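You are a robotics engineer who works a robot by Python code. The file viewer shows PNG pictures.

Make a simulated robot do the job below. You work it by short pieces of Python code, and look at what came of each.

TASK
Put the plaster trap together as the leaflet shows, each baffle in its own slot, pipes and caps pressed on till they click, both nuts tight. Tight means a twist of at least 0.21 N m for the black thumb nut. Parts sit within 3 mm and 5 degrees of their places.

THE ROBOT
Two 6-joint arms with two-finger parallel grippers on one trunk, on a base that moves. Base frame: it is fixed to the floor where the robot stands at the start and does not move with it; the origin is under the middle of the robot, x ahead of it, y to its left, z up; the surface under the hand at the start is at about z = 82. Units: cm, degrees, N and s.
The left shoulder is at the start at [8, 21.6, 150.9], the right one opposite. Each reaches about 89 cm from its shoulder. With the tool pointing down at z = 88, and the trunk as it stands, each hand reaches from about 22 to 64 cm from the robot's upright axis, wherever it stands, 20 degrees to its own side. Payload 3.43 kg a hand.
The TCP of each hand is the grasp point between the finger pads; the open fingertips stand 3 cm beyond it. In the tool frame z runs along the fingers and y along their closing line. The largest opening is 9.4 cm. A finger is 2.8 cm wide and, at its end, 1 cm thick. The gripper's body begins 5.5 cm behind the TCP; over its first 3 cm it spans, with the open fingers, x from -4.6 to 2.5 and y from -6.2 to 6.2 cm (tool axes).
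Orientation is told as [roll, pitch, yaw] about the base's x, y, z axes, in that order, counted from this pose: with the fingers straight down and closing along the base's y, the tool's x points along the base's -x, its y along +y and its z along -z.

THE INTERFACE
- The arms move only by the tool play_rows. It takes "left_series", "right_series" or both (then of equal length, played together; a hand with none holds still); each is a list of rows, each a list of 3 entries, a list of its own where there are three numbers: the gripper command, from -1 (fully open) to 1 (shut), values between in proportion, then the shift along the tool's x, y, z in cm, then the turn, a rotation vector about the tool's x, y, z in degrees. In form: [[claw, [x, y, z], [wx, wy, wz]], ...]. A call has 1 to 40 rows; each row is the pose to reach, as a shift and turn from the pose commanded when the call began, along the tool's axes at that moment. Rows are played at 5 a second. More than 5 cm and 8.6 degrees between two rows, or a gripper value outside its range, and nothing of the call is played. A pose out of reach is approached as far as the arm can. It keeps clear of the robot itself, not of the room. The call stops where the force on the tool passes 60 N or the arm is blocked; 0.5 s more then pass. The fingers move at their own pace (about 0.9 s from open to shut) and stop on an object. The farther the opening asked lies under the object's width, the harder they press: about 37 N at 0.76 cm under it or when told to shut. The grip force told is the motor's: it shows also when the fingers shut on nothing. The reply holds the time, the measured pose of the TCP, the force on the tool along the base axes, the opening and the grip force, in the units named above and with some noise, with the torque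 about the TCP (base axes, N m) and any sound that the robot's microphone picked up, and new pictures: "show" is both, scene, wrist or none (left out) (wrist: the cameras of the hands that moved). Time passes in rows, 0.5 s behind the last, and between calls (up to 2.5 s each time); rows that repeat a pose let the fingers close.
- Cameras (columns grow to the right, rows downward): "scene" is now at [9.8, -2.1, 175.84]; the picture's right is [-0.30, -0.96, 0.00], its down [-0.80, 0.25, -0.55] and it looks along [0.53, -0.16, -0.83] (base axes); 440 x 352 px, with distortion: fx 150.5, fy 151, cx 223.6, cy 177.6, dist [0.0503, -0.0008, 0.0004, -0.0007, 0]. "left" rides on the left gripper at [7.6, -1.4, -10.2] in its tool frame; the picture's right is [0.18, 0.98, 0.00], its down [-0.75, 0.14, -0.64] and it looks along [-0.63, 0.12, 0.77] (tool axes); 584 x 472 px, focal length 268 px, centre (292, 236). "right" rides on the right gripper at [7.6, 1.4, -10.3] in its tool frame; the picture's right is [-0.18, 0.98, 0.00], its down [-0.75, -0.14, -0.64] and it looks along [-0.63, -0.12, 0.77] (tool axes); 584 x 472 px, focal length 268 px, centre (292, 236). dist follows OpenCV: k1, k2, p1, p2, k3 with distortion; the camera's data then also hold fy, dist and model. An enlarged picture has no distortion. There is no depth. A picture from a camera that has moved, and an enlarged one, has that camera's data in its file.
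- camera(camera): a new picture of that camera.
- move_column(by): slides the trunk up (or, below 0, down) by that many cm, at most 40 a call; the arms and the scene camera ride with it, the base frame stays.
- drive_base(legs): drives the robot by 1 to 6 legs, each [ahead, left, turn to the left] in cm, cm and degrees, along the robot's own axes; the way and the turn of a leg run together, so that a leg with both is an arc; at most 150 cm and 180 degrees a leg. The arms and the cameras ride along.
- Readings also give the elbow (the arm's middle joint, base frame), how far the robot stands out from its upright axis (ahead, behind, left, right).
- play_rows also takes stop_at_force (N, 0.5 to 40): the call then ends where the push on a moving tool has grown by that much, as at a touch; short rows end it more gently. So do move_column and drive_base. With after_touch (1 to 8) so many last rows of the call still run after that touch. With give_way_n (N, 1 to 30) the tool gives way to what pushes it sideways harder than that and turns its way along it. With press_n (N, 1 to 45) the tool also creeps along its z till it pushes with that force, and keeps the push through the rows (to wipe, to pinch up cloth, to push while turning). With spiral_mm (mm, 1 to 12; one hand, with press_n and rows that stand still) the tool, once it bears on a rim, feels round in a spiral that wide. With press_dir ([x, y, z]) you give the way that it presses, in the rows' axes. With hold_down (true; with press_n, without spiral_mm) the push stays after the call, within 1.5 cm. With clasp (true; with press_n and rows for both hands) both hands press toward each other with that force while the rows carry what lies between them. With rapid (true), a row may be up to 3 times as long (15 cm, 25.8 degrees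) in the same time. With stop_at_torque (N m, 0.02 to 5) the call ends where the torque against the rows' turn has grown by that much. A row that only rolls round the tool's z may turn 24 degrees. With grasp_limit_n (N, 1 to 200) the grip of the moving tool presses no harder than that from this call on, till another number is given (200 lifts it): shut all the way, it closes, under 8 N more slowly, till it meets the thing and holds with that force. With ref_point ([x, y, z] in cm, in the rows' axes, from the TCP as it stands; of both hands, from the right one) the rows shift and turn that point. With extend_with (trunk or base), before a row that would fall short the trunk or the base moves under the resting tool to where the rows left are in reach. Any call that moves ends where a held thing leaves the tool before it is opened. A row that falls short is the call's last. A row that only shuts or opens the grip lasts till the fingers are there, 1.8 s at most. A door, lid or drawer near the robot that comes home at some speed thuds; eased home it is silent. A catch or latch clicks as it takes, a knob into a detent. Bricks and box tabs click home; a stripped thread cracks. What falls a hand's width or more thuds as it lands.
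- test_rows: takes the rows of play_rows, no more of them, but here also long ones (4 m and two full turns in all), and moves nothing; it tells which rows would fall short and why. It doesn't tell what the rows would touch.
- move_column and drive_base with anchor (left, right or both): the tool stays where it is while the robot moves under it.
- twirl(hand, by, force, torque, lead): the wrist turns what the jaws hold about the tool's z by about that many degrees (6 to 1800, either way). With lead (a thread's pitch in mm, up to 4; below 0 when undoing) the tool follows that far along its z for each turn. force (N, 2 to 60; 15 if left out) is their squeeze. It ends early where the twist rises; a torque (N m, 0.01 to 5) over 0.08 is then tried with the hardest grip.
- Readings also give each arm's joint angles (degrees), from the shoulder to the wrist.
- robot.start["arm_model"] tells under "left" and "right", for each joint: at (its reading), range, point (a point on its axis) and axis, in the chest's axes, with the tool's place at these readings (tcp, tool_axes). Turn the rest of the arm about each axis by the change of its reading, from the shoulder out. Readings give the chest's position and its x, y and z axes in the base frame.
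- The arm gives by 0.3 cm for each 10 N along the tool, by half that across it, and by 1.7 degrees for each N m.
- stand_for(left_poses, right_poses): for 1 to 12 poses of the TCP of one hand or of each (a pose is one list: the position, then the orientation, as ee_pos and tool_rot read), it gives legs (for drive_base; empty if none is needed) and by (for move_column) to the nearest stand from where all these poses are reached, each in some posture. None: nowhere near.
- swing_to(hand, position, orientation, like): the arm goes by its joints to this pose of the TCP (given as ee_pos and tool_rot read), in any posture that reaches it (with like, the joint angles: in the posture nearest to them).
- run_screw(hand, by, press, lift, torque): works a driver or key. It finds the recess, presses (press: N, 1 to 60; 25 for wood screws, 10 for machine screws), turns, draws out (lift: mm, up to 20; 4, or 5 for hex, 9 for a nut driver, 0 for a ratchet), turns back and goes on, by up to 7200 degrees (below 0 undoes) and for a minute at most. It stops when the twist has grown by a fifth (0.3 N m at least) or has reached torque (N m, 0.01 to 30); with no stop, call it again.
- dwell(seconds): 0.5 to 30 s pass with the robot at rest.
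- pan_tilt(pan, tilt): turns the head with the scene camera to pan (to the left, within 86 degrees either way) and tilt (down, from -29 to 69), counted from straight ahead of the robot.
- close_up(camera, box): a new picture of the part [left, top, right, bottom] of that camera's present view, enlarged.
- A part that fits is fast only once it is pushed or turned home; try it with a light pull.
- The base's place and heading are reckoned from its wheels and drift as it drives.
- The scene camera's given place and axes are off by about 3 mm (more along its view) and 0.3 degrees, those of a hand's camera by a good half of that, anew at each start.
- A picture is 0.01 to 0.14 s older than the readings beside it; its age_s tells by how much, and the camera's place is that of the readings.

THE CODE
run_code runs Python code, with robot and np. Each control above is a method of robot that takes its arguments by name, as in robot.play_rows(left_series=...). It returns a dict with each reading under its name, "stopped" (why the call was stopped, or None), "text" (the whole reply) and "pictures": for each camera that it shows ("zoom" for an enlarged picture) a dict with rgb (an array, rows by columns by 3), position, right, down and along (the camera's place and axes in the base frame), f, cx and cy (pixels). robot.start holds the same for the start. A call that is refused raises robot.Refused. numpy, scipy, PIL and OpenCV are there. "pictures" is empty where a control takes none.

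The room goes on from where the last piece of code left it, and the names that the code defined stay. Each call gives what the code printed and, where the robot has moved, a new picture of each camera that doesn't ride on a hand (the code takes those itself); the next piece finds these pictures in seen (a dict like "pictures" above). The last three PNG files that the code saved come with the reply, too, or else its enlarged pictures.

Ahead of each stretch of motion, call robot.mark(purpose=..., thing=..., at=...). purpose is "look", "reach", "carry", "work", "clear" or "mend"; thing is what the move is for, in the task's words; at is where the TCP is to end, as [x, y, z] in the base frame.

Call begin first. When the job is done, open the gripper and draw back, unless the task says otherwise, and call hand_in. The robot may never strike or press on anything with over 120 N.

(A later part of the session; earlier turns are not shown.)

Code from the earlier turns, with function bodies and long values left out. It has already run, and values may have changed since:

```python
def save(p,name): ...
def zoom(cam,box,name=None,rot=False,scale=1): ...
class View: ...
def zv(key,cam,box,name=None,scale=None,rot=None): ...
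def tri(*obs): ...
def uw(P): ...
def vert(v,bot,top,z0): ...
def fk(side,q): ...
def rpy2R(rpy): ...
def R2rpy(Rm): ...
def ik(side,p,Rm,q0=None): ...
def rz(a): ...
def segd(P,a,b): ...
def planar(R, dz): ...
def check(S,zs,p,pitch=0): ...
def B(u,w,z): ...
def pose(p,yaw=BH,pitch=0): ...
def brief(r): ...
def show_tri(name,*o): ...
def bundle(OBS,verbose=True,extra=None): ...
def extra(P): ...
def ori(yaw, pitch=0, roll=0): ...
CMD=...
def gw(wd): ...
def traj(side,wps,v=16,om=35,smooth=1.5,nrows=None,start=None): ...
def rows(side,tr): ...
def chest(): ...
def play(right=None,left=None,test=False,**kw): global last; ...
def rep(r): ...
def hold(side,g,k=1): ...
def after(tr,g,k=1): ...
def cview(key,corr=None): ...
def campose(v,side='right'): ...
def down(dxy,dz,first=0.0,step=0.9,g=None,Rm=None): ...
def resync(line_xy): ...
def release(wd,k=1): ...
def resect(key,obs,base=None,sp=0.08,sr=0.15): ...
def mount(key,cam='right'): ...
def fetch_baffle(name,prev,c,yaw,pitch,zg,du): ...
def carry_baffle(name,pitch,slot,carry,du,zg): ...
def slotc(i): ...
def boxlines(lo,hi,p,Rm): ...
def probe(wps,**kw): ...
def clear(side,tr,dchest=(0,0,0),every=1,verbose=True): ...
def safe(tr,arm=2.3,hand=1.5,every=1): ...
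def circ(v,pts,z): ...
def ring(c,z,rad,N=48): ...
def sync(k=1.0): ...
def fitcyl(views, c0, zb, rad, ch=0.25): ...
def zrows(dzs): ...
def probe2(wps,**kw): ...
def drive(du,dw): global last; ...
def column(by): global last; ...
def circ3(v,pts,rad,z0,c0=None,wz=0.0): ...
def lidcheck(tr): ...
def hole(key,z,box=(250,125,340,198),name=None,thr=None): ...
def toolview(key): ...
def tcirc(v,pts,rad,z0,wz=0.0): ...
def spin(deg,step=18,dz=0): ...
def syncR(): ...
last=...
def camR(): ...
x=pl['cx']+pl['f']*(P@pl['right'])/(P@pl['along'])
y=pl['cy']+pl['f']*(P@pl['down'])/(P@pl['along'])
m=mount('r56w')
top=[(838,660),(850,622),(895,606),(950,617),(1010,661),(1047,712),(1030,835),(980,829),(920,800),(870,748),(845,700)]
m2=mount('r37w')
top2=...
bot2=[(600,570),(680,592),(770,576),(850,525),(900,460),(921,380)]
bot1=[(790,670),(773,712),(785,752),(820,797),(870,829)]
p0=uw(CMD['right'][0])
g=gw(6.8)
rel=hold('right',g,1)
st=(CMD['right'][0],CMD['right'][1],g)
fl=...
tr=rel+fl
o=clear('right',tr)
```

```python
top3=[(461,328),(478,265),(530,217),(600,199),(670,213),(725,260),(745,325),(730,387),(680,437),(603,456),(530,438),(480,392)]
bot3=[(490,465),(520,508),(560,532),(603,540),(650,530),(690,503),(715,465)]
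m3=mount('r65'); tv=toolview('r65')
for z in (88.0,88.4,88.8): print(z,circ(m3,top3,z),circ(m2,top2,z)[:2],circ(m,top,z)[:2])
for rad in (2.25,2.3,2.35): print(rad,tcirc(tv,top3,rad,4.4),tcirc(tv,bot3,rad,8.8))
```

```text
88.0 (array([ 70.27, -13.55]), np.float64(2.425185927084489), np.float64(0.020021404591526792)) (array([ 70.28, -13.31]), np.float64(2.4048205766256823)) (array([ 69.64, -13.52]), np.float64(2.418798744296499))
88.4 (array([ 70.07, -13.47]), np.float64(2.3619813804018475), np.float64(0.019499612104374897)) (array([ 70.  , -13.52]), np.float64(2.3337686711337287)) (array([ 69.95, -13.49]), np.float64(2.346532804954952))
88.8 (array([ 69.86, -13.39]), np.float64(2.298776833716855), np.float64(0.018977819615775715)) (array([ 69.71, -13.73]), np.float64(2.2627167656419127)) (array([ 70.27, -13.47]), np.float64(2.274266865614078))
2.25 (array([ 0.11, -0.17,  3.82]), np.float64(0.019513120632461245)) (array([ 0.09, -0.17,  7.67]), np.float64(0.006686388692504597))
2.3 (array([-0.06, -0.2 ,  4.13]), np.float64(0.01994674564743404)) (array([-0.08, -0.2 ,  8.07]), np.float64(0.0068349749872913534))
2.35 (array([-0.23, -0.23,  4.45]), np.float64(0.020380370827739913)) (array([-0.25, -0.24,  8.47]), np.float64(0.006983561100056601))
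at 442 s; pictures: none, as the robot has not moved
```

```python
tr=traj('right',[(B(70.06,-13.52,88.8),None,gw(6.0))],v=7)
robot.mark(purpose='reach',thing='white inlet pipe',at=[float(x) for x in tr[-1][0]])
r=play(right=tr)
zv('r66','right',[170,40,450,266],'a.png')
```

```text
right at [ 69.83 -13.5   88.75] off [-0.23  0.02 -0.05] rot off [ 0.18 -0.13 -0.12]
t 444.0 stop None F(u,w,z) [ 0.34 -0.53 -0.4 ] T [ 0.01 -0.01 -0.02] grip 6.37 0.0 q [41.5, -0.9, 0.0, 88.0, 0.3, -87.1, -18.0] chest z 150.8
  > right joints allow a turn about the tool's z of: [190.0, -150.0]
at 444 s; pictures: scene, a.png
```

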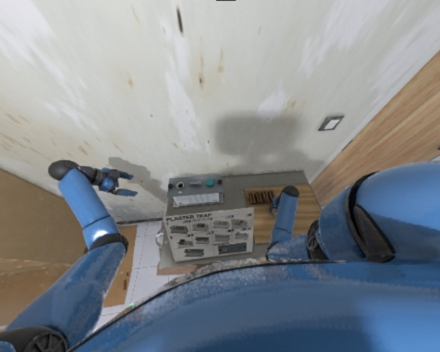

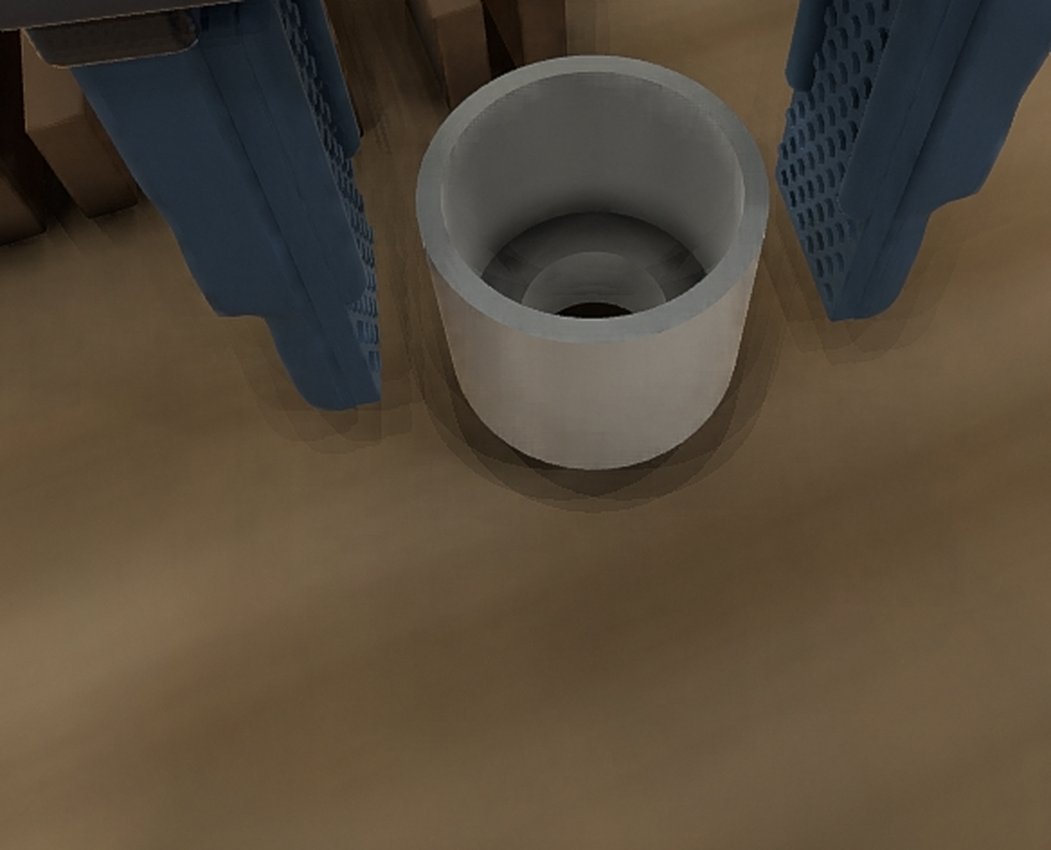

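```python
top4=[(416,200),(435,130),(500,77),(592,55),(680,76),(745,130),(769,198),(750,270),(680,326),(592,343),(500,322),(438,268)]
bot4=[(460,385),(490,428),(540,460),(593,470),(650,459),(700,425),(728,380)]
tv=toolview('r66')
for rad in (2.3,2.35): print(rad,tcirc(tv,top4,rad,0.4),tcirc(tv,bot4,rad,4.4))
c=tcirc(tv,top4,2.33,0.4)[0]
assert abs(c[0])<0.35 and abs(c[1])<0.3
r=play(right=hold('right',1.0,2),grasp_limit_n=7)
zv('r67','right',[170,40,450,266],'a.png')
```

```text
2.3 (array([ 0.08, -0.  ,  0.27]), np.float64(0.036900542308472506)) (array([-0.  , -0.03,  4.44]), np.float64(0.009464555850950074))
2.35 (array([-0.09, -0.03,  0.5 ]), np.float64(0.03770272710155531)) (array([-0.17, -0.06,  4.76]), np.float64(0.00967030632536181))
right at [ 69.83 -13.48  88.74] off [-0.23  0.04 -0.06] rot off [ 0.2  -0.03 -0.12]
t 446.2 stop None F(u,w,z) [ 0.02 -0.1  -0.8 ] T [ 0.02 -0.01 -0.01] grip 4.6 7.6 q [41.4, -0.8, 0.0, 87.9, 0.2, -87.1, -17.9] chest z 150.8
  > left_mean force: [0.05, 0.05, -0.14]
  > right_mean force: [-0.19, 0.04, 0.1]
  > right joints allow a turn about the tool's z of: [190.0, -150.0]
at 446 s; pictures: scene, a.png
```

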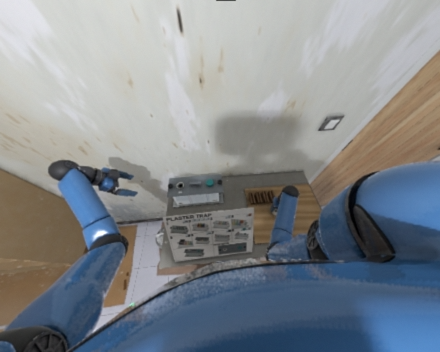

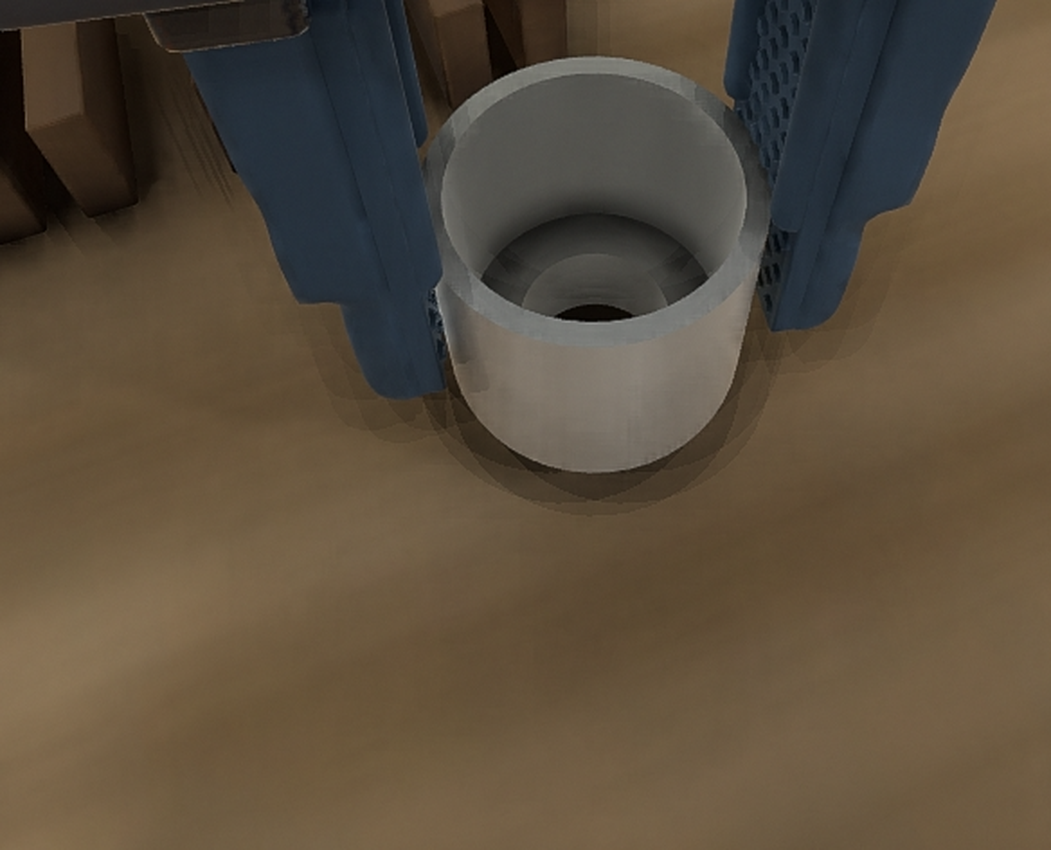

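```python
p0=uw(CMD['right'][0])
fl=traj('right',[(B(p0[0],p0[1],94)),][0:0]+[(B(p0[0],p0[1],94),None,1.0),(B(76,-11,101),None,1.0),(B(85,-1,105),None,1.0),(B(87,12,105.5),None,1.0),(B(86.5,30,107),None,1.0),(B(85.8,44.5,107.5),None,1.0)],v=18)
o=clear('right',fl); print(np.round(o,1)); print(robot.test_rows(right_series=rows('right',fl))['text'])
Rm=CMD['right'][1]
for dz in (0,-2,-3.5,-5):
    for z in (104,102,100.3):
        print(dz,z,end=' '); clear('right',[(B(85.8,44.5,z),Rm,1.0)],dchest=(0,0,dz))
```

```text
right rows 23 ik err 0.00 arm clear 4.1 (row 10) hand clear 9.4 ext 66.5 wrist -111 roll -18..52
[[   0.     0.     9.5   13.3   53.6   89.6    0.   -88.8  -18.1]
 [   1.     0.     9.9   13.2   51.6   94.7    0.   -93.6  -18. ]
 [   2.     0.     9.8   12.7   50.    98.8    0.   -98.9  -16.4]
 [   3.     0.     9.3   11.8   49.4  100.3    0.  -103.3  -13.6]
 [   4.     0.     8.8   10.9   49.1  101.     0.  -107.   -10.8]
 [   5.     0.     7.8    9.8   49.4  100.2    0.  -108.9   -6.9]
 [   6.     0.     6.7    9.4   50.1   98.4    0.  -109.9   -2.7]
 [   7.     0.     5.7   10.3   51.1   96.     0.  -110.6    1.2]
 [   8.     0.     5.    11.9   52.1   93.3    0.  -110.9    4.9]
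 [   9.     0.     4.4   12.4   52.6   92.     0.  -110.9    9.1]
 [  10.     0.     4.1   12.6   53.1   90.8    0.  -110.7   13.4]
 [  11.     0.     4.1   13.3   53.8   88.9    0.  -110.2   17.5]
 [  12.     0.     4.3   13.8   54.6   86.8    0.  -109.7   21.6]
 [  13.     0.     4.5   13.9   55.2   85.1    0.  -109.4   25.6]
 [  14.     0.     4.9   14.    55.9   83.     0.  -108.9   29.5]
 [  15.     0.     5.3   14.2   56.9   80.2    0.  -108.1   33.3]
 [  16.     0.     6.    14.3   58.    76.6    0.  -107.    36.8]
 [  17.     0.     6.8   14.4   59.4   72.1    0.  -105.5   40.2]
 [  18.     0.     7.9   14.4   60.9   66.7    0.  -103.3   43.4]
 [  19.     0.     9.4   14.4   62.6   60.     0.  -100.4   46.4]
 [  20.     0.    11.5   14.4   64.5   51.6    0.   -96.7   49.2]
 [  21.     0.    13.7   14.4   66.    43.3    0.   -92.8   51.2]
 [  22.     0.    14.6   14.4   66.5   39.9    0.   -91.2   51.8]]
every row is in reach
0 104 right rows 1 ik err 0.00 arm clear 15.5 (row 0) hand clear 12.9 ext 67.7 wrist -82 roll 52..52
0 102 right rows 1 ik err 0.10 arm clear 17.5 (row 0) hand clear 12.4 ext 68.4 wrist -72 roll 52..52
0 100.3 right rows 1 ik err 0.64 arm clear 16.3 (row 0) hand clear 11.9 ext 68.4 wrist -70 roll 52..52
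-2 104 right rows 1 ik err 0.00 arm clear 12.8 (row 0) hand clear 12.9 ext 67.0 wrist -88 roll 52..52
-2 102 right rows 1 ik err 0.00 arm clear 13.5 (row 0) hand clear 12.5 ext 67.7 wrist -82 roll 52..52
-2 100.3 right rows 1 ik err 0.01 arm clear 15.8 (row 0) hand clear 12.3 ext 68.4 wrist -72 roll 52..52
-3.5 104 right rows 1 ik err 0.00 arm clear 11.1 (row 0) hand clear 12.9 ext 66.5 wrist -91 roll 52..52
-3.5 102 right rows 1 ik err 0.00 arm clear 11.5 (row 0) hand clear 12.5 ext 67.2 wrist -87 roll 52..52
-3.5 100.3 right rows 1 ik err 0.00 arm clear 12.1 (row 0) hand clear 12.3 ext 67.8 wrist -82 roll 52..52
-5 104 right rows 1 ik err 0.00 arm clear 9.4 (row 0) hand clear 12.9 ext 66.0 wrist -94 roll 52..52
-5 102 right rows 1 ik err 0.00 arm clear 9.6 (row 0) hand clear 12.5 ext 66.6 wrist -90 roll 52..52
-5 100.3 right rows 1 ik err 0.00 arm clear 10.0 (row 0) hand clear 12.3 ext 67.3 wrist -86 roll 52..52
at 446 s; pictures: scene
```

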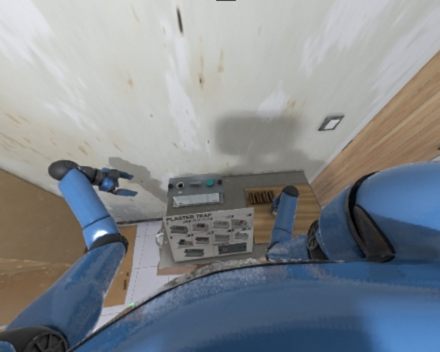

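```python
fl=traj('right',[(B(p0[0],p0[1],94),None,1.0),(B(76,-11,101),None,1.0),(B(85,-1,105),None,1.0),(B(87,12,105.5),None,1.0),(B(86.5,30,107.5),None,1.0),(B(85.8,44.5,109),None,1.0)],v=18)
safe(fl)
pl,Rl,gl=CMD['left']; ol=clear('left',[(pl+[0,0,-5],Rl,gl)],dchest=(0,0,-5)); assert ol[:,2].min()>3 and ol[:,3].min()>3
robot.mark(purpose='carry',thing='white inlet pipe',at=[float(x) for x in B(85.8,44.5,104)])
r=play(right=fl)
print(r['right_gripper_width'])
assert not r['stopped'] and r['right_gripper_width']>4.4
r=column(-5)
zv('r68','right',[170,40,450,266],'a.png')
pl=robot.camera(camera='left')['pictures']['left']
P=B(85.9,44.6,98)-np.array(pl['position']); x=pl['cx']+pl['f']*(P@pl['right'])/(P@pl['along']); y=pl['cy']+pl['f']*(P@pl['down'])/(P@pl['along']); print(x,y)
zv('l68','left',[x-55,y-44,x+55,y+44],'b.png')
```

```text
right rows 23 ik err 0.00 arm clear 4.1 (row 10) hand clear 9.4 ext 66.0 wrist -111 roll -18..52
left rows 1 ik err 0.00 arm clear 13.0 (row 0) hand clear 14.6 ext 56.1 wrist -115 roll -85..-85
right at [ 85.72  44.54 109.05] off [-0.08  0.04  0.05] rot off [ 0.18 -0.13 -0.22]
t 451.3 stop None F(u,w,z) [-0.14  0.58 -0.4 ] T [-0.01  0.03 -0.01] grip 4.6 8.0 q [-28.6, 50.6, 0.0, 43.9, 0.1, -94.3, 52.1] chest z 150.8
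  > right joints allow a turn about the tool's z of: [120.0, -220.0]
4.6
right [ 85.73  44.46 104.05] off [-0.07 -0.04  0.05]
left [ 77.45  64.01 108.63] off [-0.05  0.28  0.05]
t 452.5 stop None F(u,w,z) [-0.39 -0.92 -0.1 ] T [0.   0.   0.04] grip 4.6 7.4 q [-28.6, 50.6, 0.0, 43.7, 0.1, -94.1, 52.0] chest z 145.93
274.7323262529248 202.4325875743918
at 452 s; pictures: scene, a.png, b.png
```

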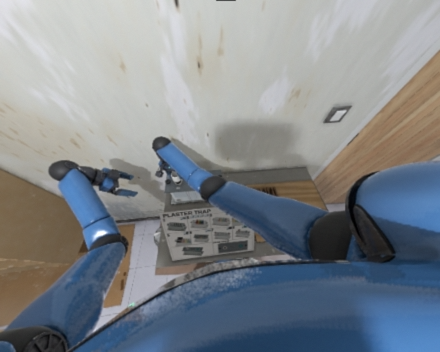

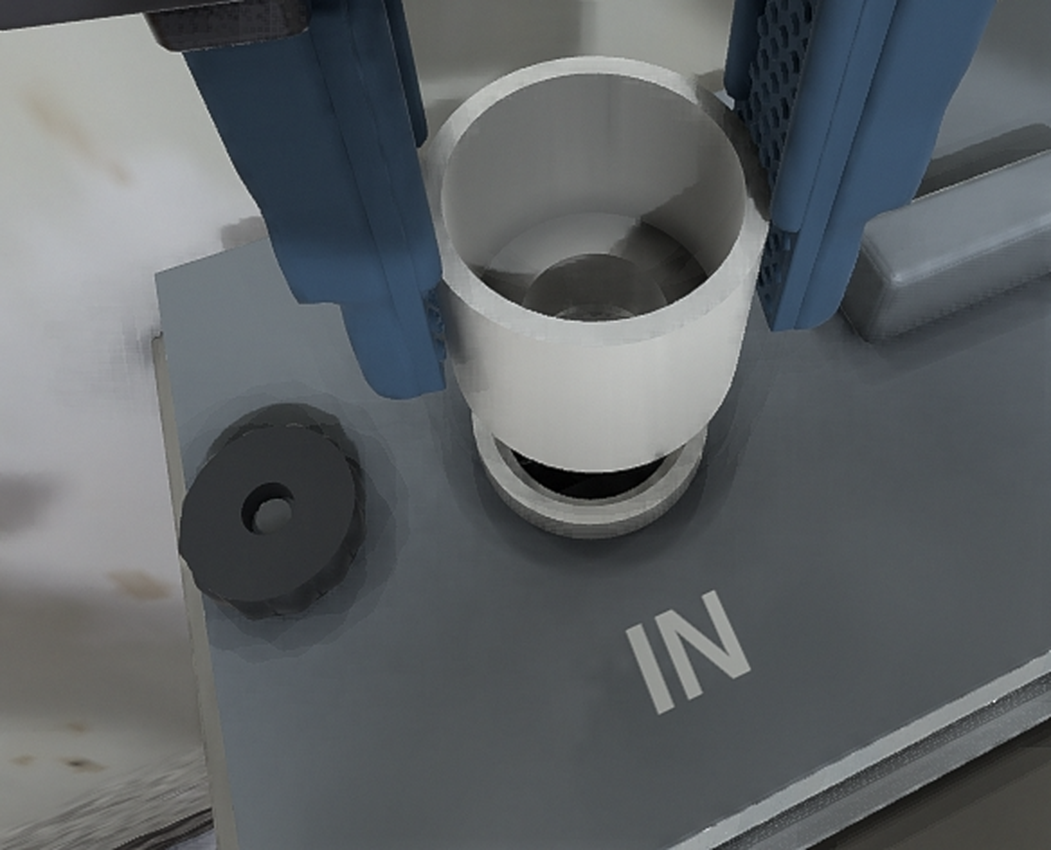

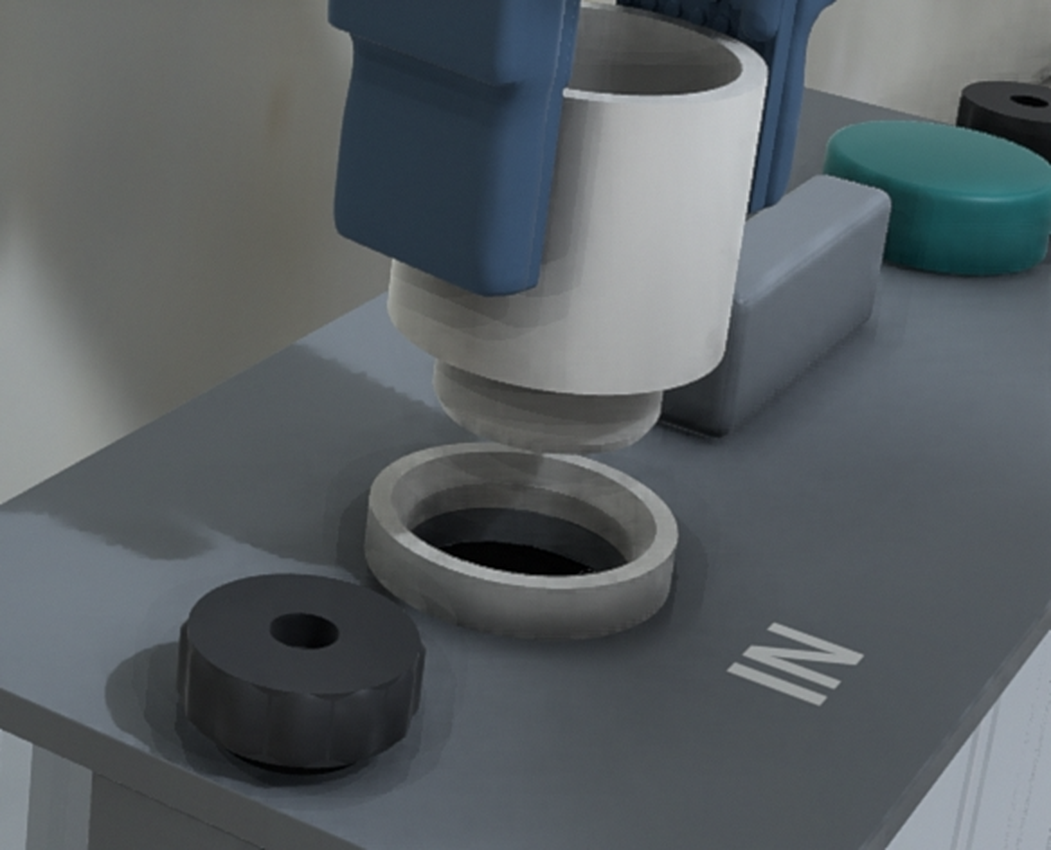

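```python
ml=mount('l68','left'); mr=mount('r68'); tv=toolview('r68')
ringL=[(369,500),(385,466),(430,448),(470,443),(620,474),(660,500),(678,535),(660,566),(610,585),(540,588),(470,576),(410,550),(380,525)]
bodyL=[(388,315),(405,340),(440,362),(500,384),(580,395),(650,393),(700,379),(722,358)]
for z in (96.4,96.57,96.75): print('ringL',z,circ(ml,ringL,z))
for z in (99.4,99.6,99.8): print('bodyL',z,circ(ml,bodyL,z))
ringR=[(473,425),(480,460),(505,495),(545,517),(590,524),(635,516),(675,491),(700,455),(706,428)]
bodyR=[(470,405),(500,440),(545,464),(594,472),(645,463),(690,437),(722,402)]
for z in (96.4,96.57,96.75): print('ringR',z,circ(mr,ringR,z))
for z in (99.4,99.6,99.8): print('bodyR',z,circ(mr,bodyR,z))
print(tcirc(tv,bodyR,2.3,4.5), tcirc(tv,ringR,2.33,7.5,wz=5))
```

```text
ringL 96.4 (array([86.14, 43.89]), np.float64(2.255067258205739), np.float64(0.04917847573852052))
ringL 96.57 (array([86.  , 44.19]), np.float64(2.232418028187939), np.float64(0.048684541640777734))
ringL 96.75 (array([85.84, 44.52]), np.float64(2.208436490522271), np.float64(0.04816155259679622))
bodyL 99.4 (array([86.04, 43.85]), np.float64(2.401094333868692), np.float64(0.02393152808631749))
bodyL 99.6 (array([85.83, 44.29]), np.float64(2.3666107776344423), np.float64(0.023587833056180507))
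bodyL 99.8 (array([85.62, 44.72]), np.float64(2.332127221407773), np.float64(0.02324413802218439))
ringR 96.4 (array([85.93, 44.45]), np.float64(2.2184520317462435), np.float64(0.03206733956556107))
ringR 96.57 (array([85.86, 44.48]), np.float64(2.1974274511867726), np.float64(0.031763432899032384))
ringR 96.75 (array([85.78, 44.51]), np.float64(2.1751661305984022), np.float64(0.031441649368094016))
bodyR 99.4 (array([85.84, 44.37]), np.float64(2.342671888229701), np.float64(0.015709601388291805))
bodyR 99.6 (array([85.74, 44.41]), np.float64(2.3113064121509646), np.float64(0.015499269275660588))
bodyR 99.8 (array([85.64, 44.45]), np.float64(2.2799409360748646), np.float64(0.015288937163088434))
(array([ 0.1 , -0.02,  4.26]), np.float64(0.015581043576526454)) (array([-0.25,  0.01,  7.5 ]), np.float64(0.11332596214799118))
at 452 s; pictures: none, as the robot has not moved
```

```python
tr=down((0.1,0.05),2.2,first=0.4,step=0.45)
p=tr[-1][0]
tr+=[(p+np.array([0,0,-d]),tr[-1][1],tr[-1][2]) for d in (0.25,0.45,0.65,0.85,1.05)]
robot.mark(purpose='work',thing='white inlet pipe',at=[float(x) for x in tr[-1][0]])
r=play(right=tr,stop_at_force=6)
zv('r69','right',[170,40,450,266],'a.png')
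zv('l69','left',[x-55,y-44,x+55,y+44],'b.png')
```

```text
right at [ 85.79  44.68 101.14] off [-0.11  0.13  0.39] rot off [ 0.02  0.1  -0.22]
t 455.5 stop stopped in row 11 (right hand): the force on the tool changed by as much as was asked; the commanded pose now lies on the row's line, as far along as the tool got F(u,w,z) [-2.81 -0.28  1.2 ] T [-0.03  0.03  0.01] grip 4.6 8.3 q [-28.5, 52.2, 0.0, 35.2, 0.1, -87.3, 52.0] chest z 145.92
  > right joints allow a turn about the tool's z of: [120.0, -220.0]
  > heard: snap
  > stopped in row 11 (right hand): the force on the tool changed by as much as was asked; the commanded pose now lies on the row's line, as far along as the tool got
at 455 s; pictures: scene, a.png, b.png
```

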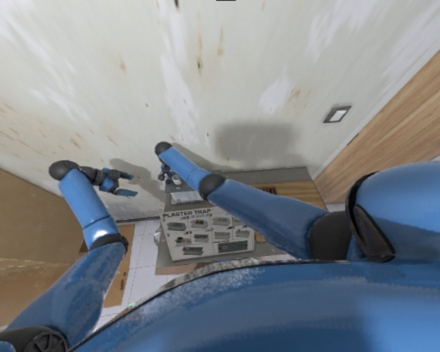

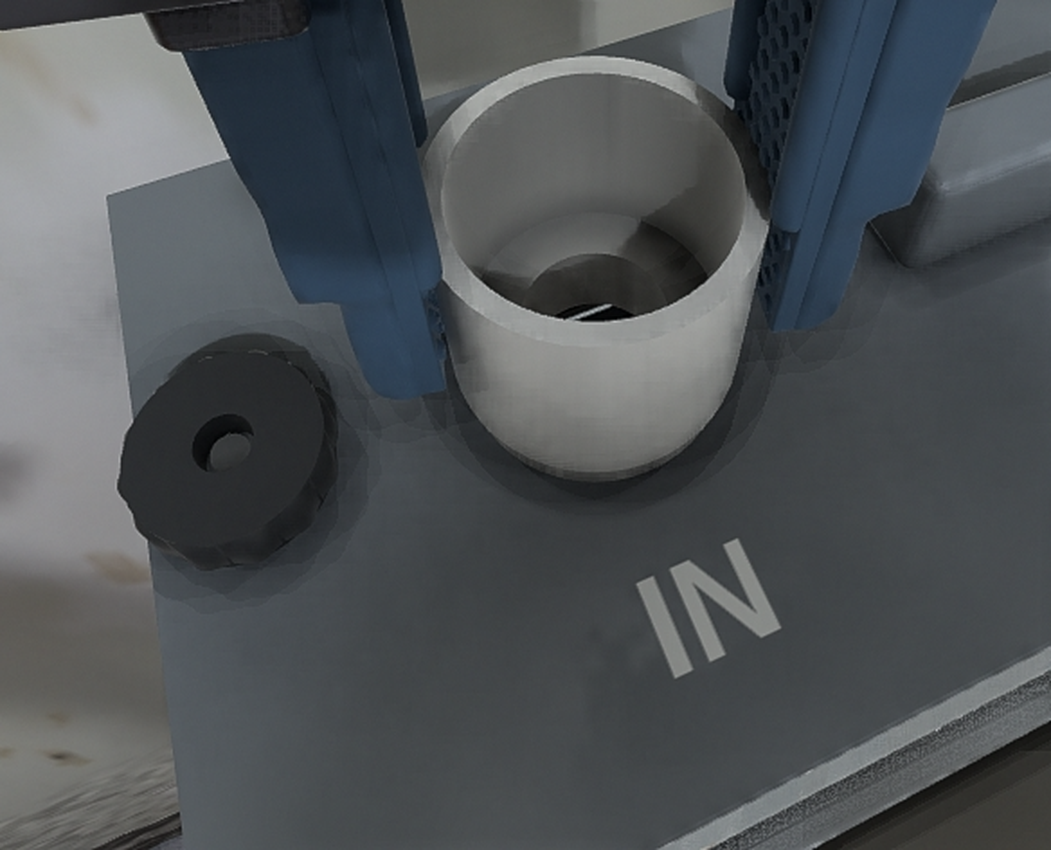

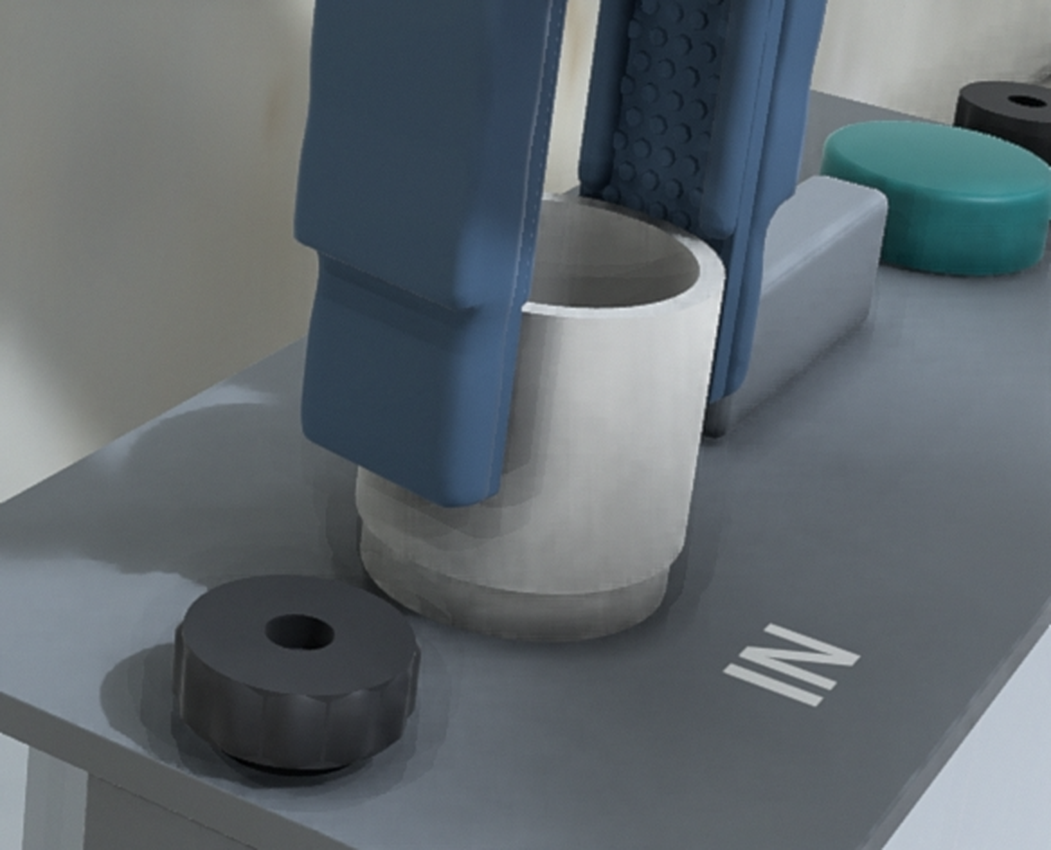

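```python
CMD['right'][0]=CMD['right'][0]
tr=zrows([-0.2,-0.35,-0.35,0,0.25,0.25,0.25])
robot.mark(purpose='work',thing='white inlet pipe',at=[float(x) for x in tr[-1][0]])
r=play(right=tr,grasp_limit_n=12)
zv('l70','left',[x-55,y-44,x+55,y+44],'b.png')
```

```text
right at [ 85.8   44.68 101.14] off [ 0.01  0.   -0.25] rot off [ 0.04  0.2  -0.22]
t 456.9 stop None F(u,w,z) [-2.5  -0.72 -2.2 ] T [ 0.05 -0.06 -0.04] grip 4.59 10.6 q [-28.5, 52.1, 0.0, 35.6, 0.1, -87.6, 52.0] chest z 145.91
  > left_mean force: [-0.18, -0.44, -0.39]
  > right_mean force: [-3.46, 1.04, -2.57]
  > right joints allow a turn about the tool's z of: [120.0, -220.0]
at 457 s; pictures: scene, b.png
```

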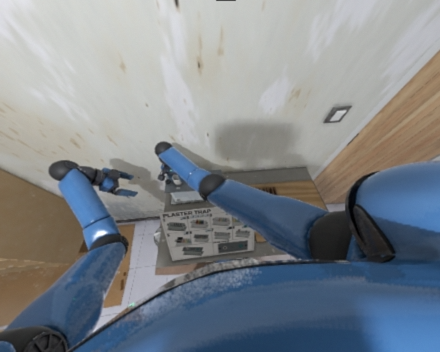

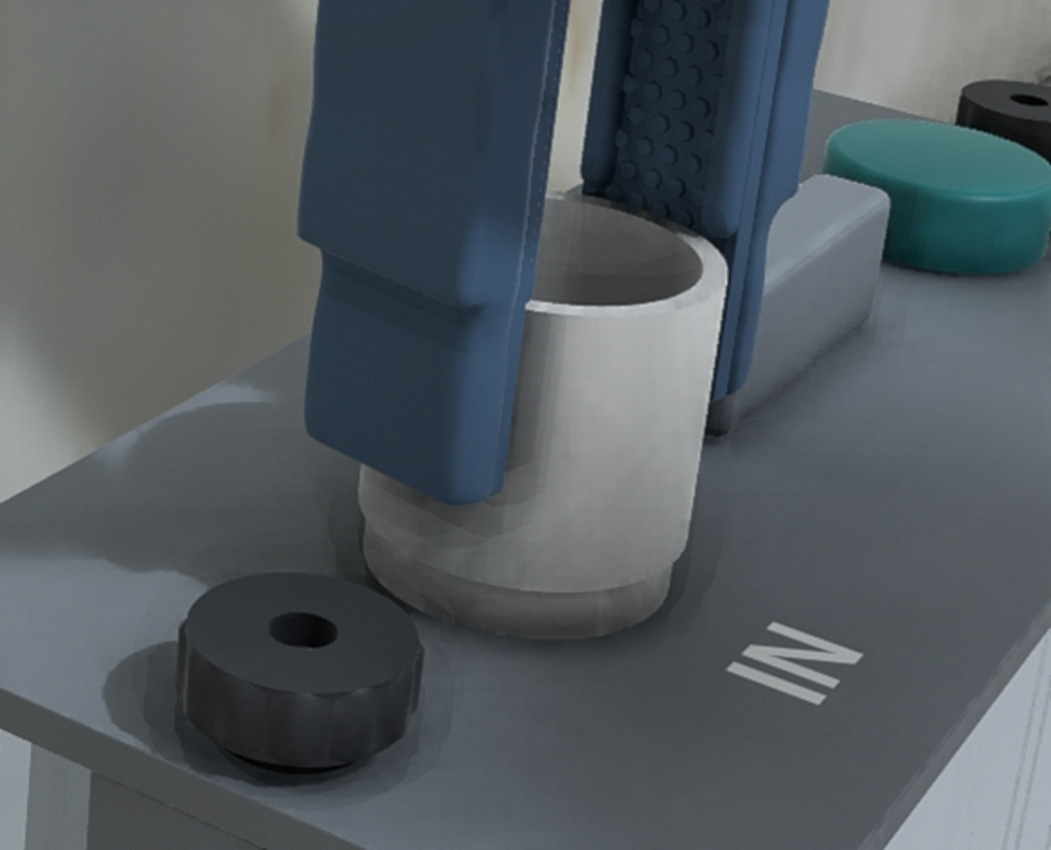

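```python
p0=uw(CMD['right'][0]); g=gw(6.6)
rel=hold('right',g,1)
fl=traj('right',[(B(p0[0],p0[1],106),None,g),(B(p0[0]-1.5,p0[1]-2,114),None,-1.0)],v=14,start=(CMD['right'][0],CMD['right'][1],g))
tr=rel+fl
safe(tr)
robot.mark(purpose='clear',thing='white inlet pipe',at=[float(x) for x in tr[-1][0]])
r=play(right=tr)
zv('r71','right',[0,0,584,472],'a.png')
zv('l71','left',[x-85,y-75,x+115,y+86],'b.png')
zv('s71','scene',[160,165,230,221],'c.png')
```

```text
right rows 8 ik err 0.00 arm clear 8.4 (row 5) hand clear 12.4 ext 66.9 wrist -115 roll 52..52
right at [ 84.43  42.59 113.93] off [ 0.14 -0.09 -0.07] rot off [ 0.06 -0.21 -0.12]
t 459.4 stop None F(u,w,z) [-0.15  0.17 -0.6 ] T [ 0.01 -0.01  0.  ] grip 9.17 0.2 q [-28.2, 48.4, 0.0, 66.1, -0.1, -114.3, 51.6] chest z 145.92
  > right joints allow a turn about the tool's z of: [120.0, -220.0]
at 459 s; pictures: scene, a.png, b.png, c.png
```

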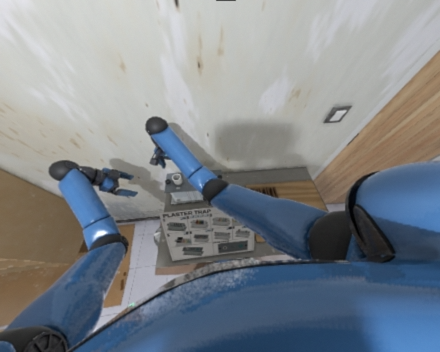

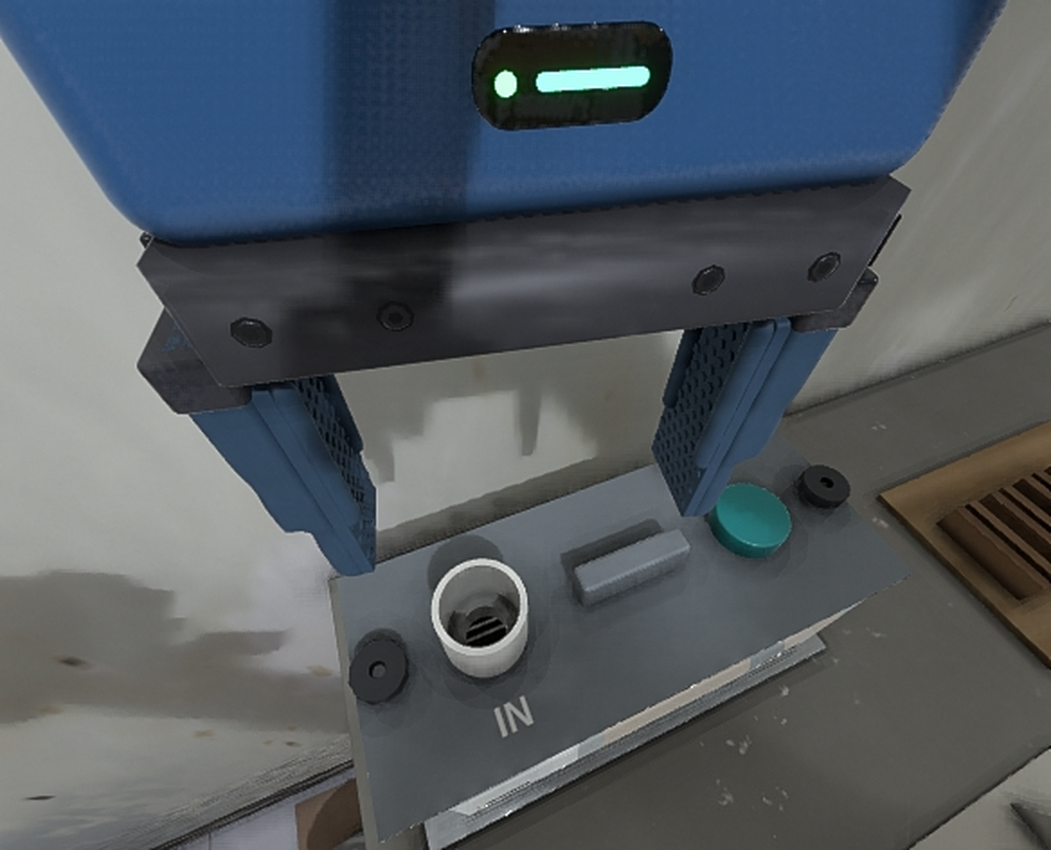

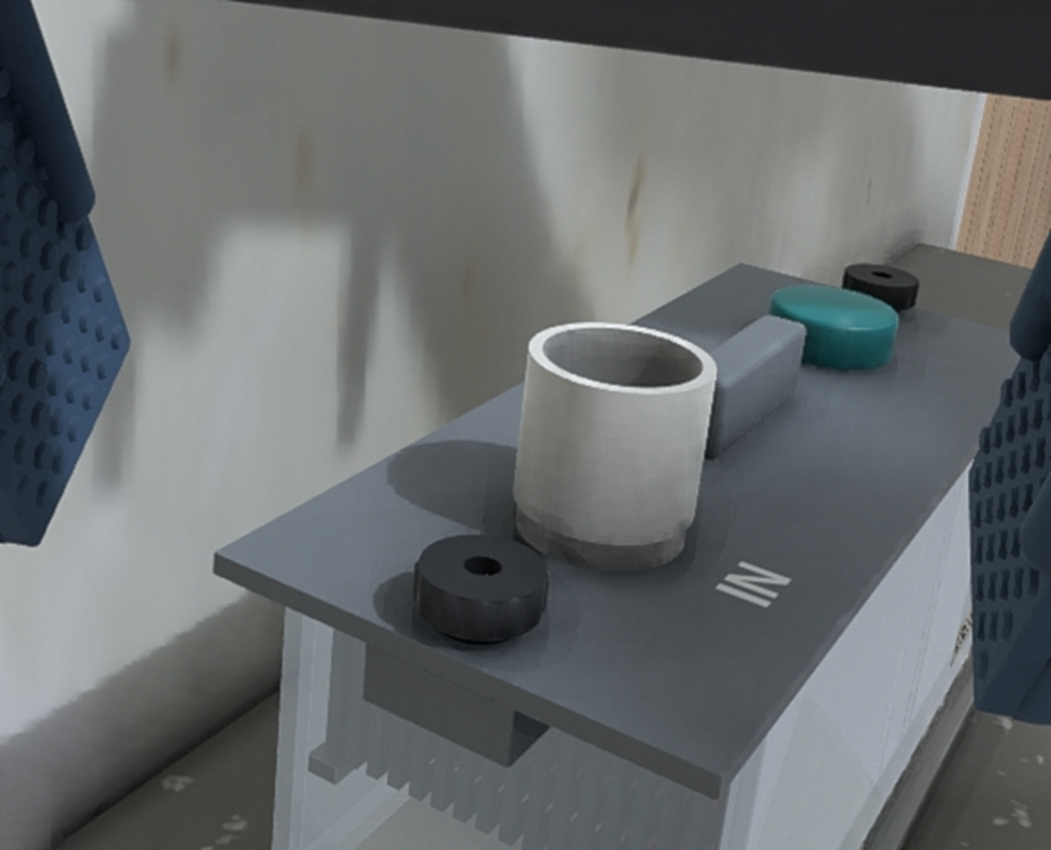

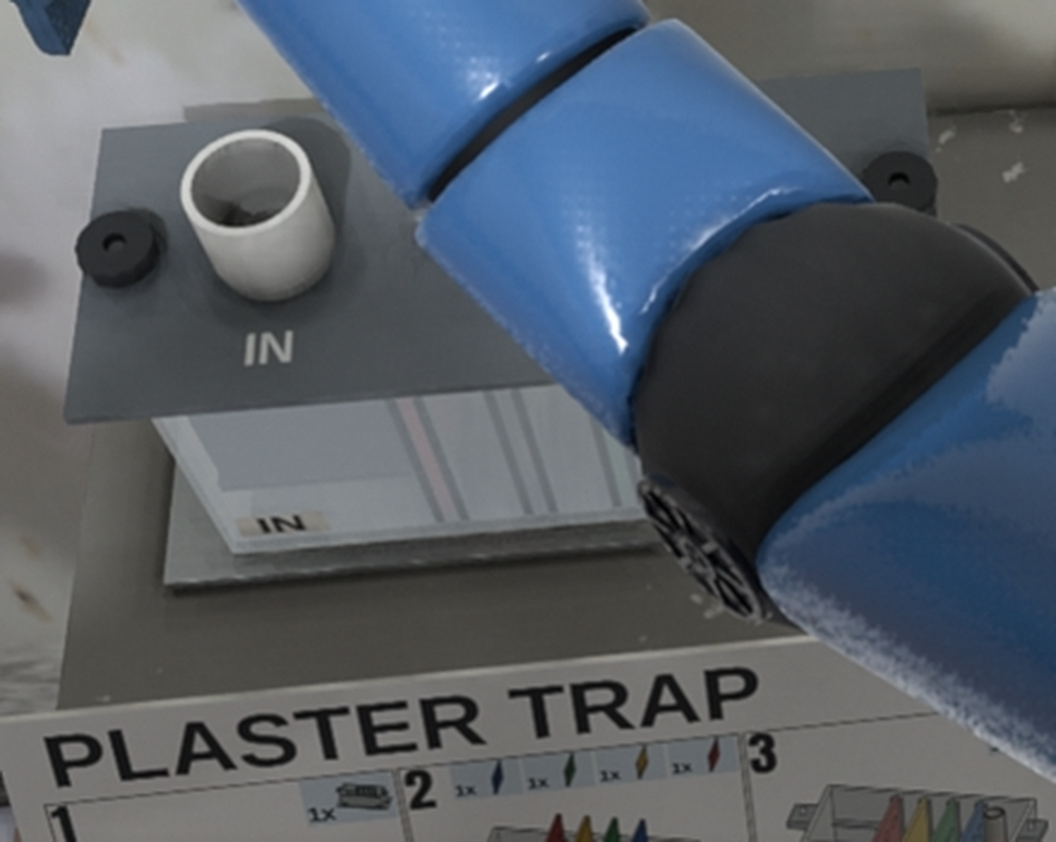

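```python
zv('s72','scene',[245,170,320,230],'c.png')
zv('l72','left',[x-5,y-50,x+55,y-2],'b.png')
zv('l73','left',[x-70,y-85,x+110,y+59],'a.png')
print(last['text'])
```

```text
clock: 459.4
left_ee_pos: [90.59, 43.55, 108.59]
left_tool_rot: [-0.1, -32.2, -80.2]
left_ft_force: [1.0, 0.1, 0.6]
left_wrist_torque: [-0.01, 0.02, 0.02]
left_gripper_width: 9.4
left_gripper_force: 0.1
left_joint angles: [20.4, 31.2, 0.0, 81.8, 35.3, -114.8, -85.5]
left_elbow: [59.78, 44.06, 116.99]
right_ee_pos: [92.18, 21.09, 113.93]
right_tool_rot: [0.1, -0.2, -24.0]
right_ft_force: [-0.1, 0.2, -0.6]
right_wrist_torque: [0.01, -0.01, 0.0]
right_gripper_width: 9.17
right_gripper_force: 0.2
right_joint angles: [-28.2, 48.4, 0.0, 66.1, -0.1, -114.3, 51.6]
right_elbow: [64.79, 6.88, 125.0]
right joints allow a turn about the tool's z of: [120.0, -220.0]
trunk travel left (down, up): [-79.2, 4.8]
robot x, y, heading: [31.06, 14.96, -0.6]
stands out: [66.2, 39.8, 45.6, 36.9]
chest position: [31.26, 15.03, 145.92]
chest axes: [[1.0, -0.0098, -0.0003], [0.0098, 1.0, -0.0002], [0.0004, 0.0002, 1.0]]
head pan, tilt: [-17.2, 56.4]
at 459 s; pictures: c.png, b.png, a.png
```

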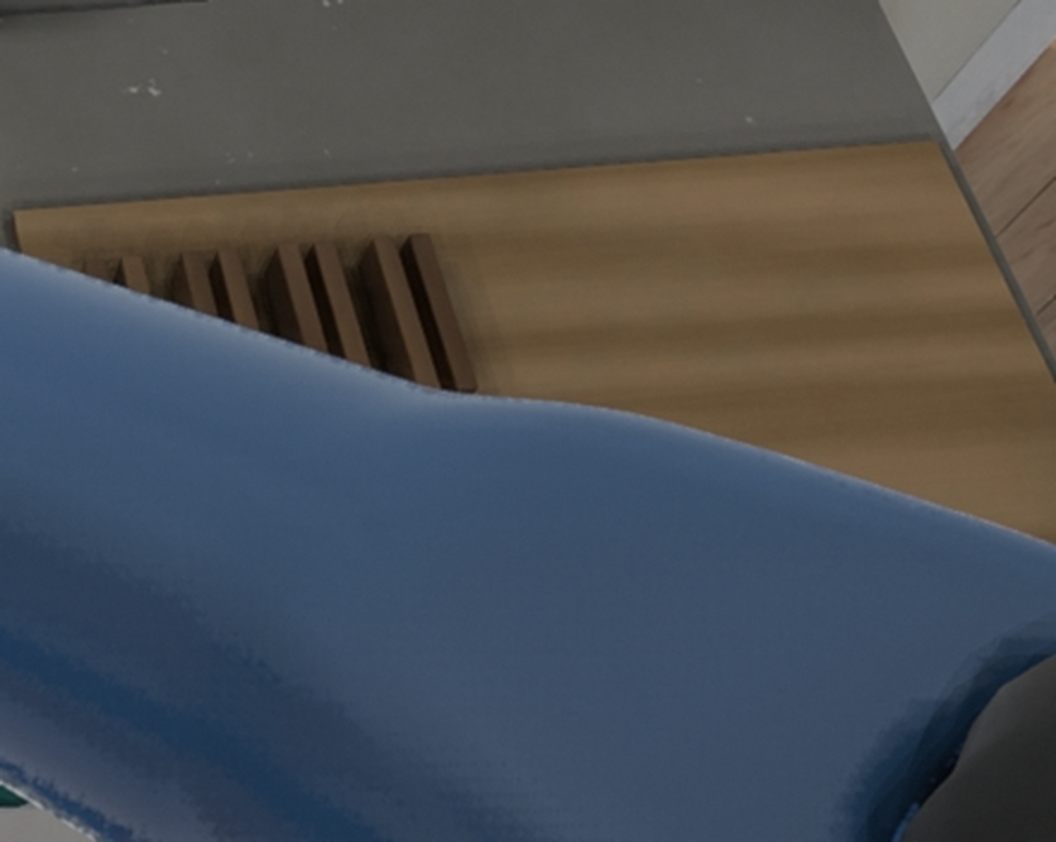

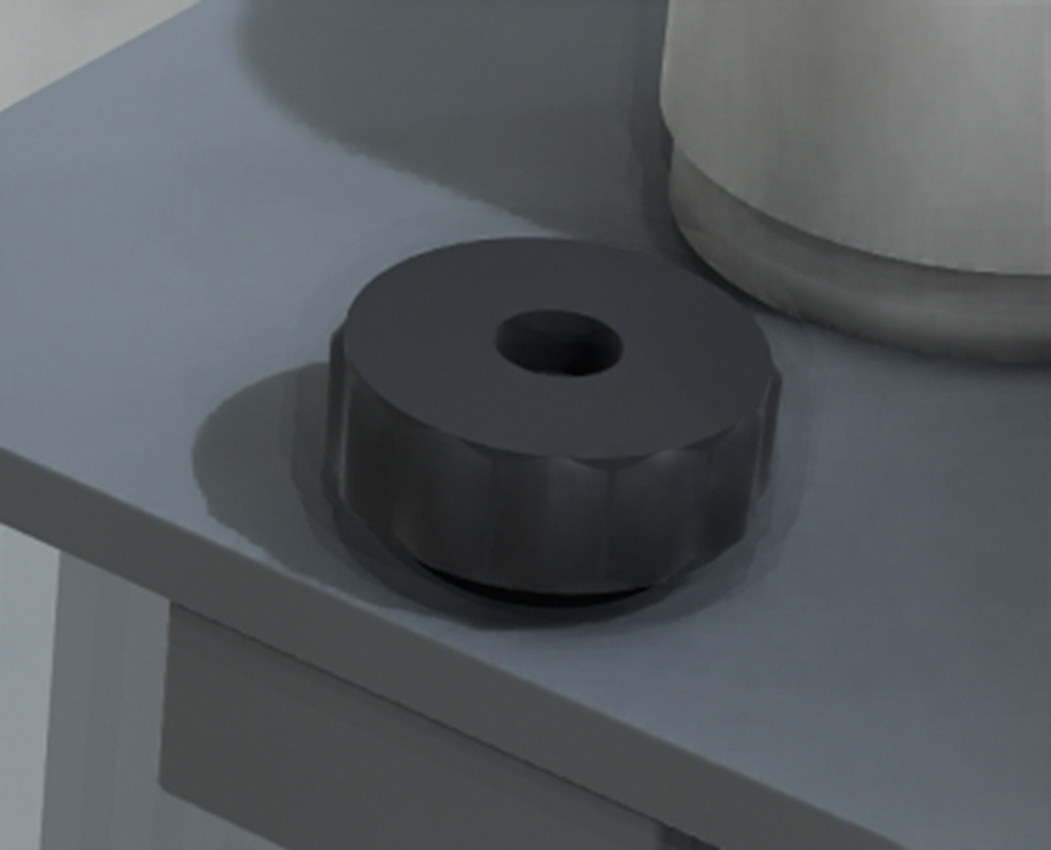

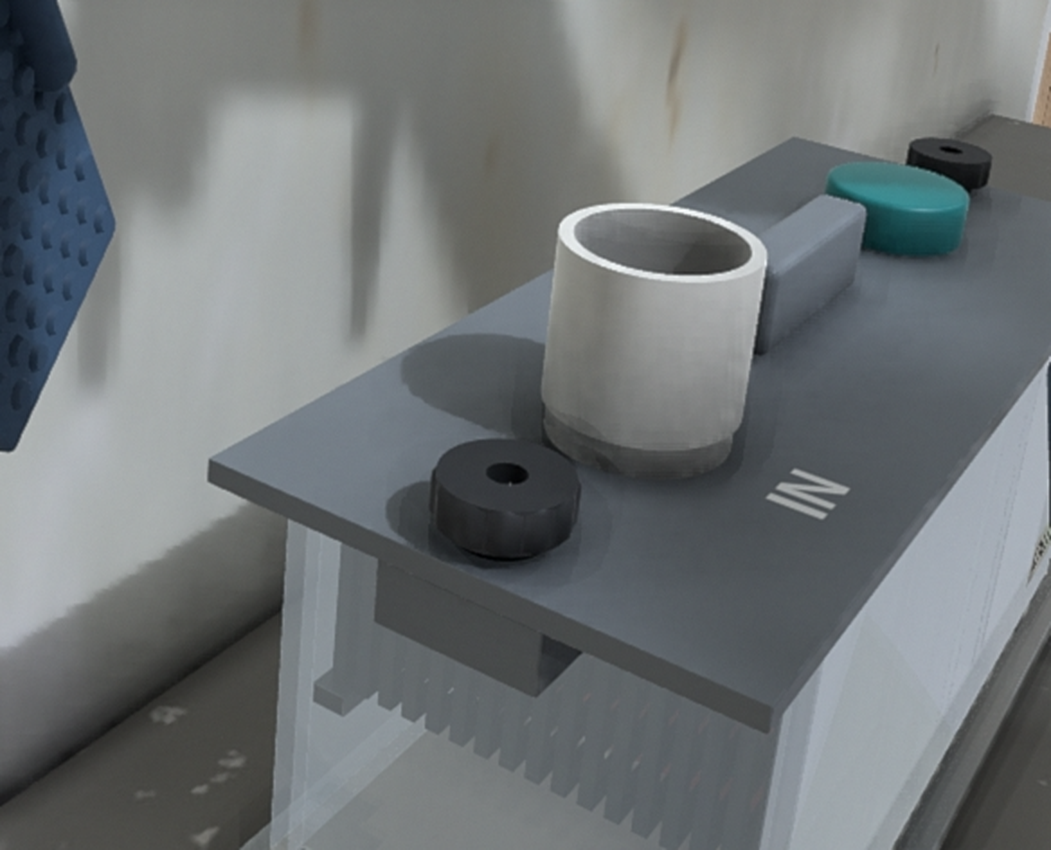

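Request:
hand_in()

```text
Handed in.
```

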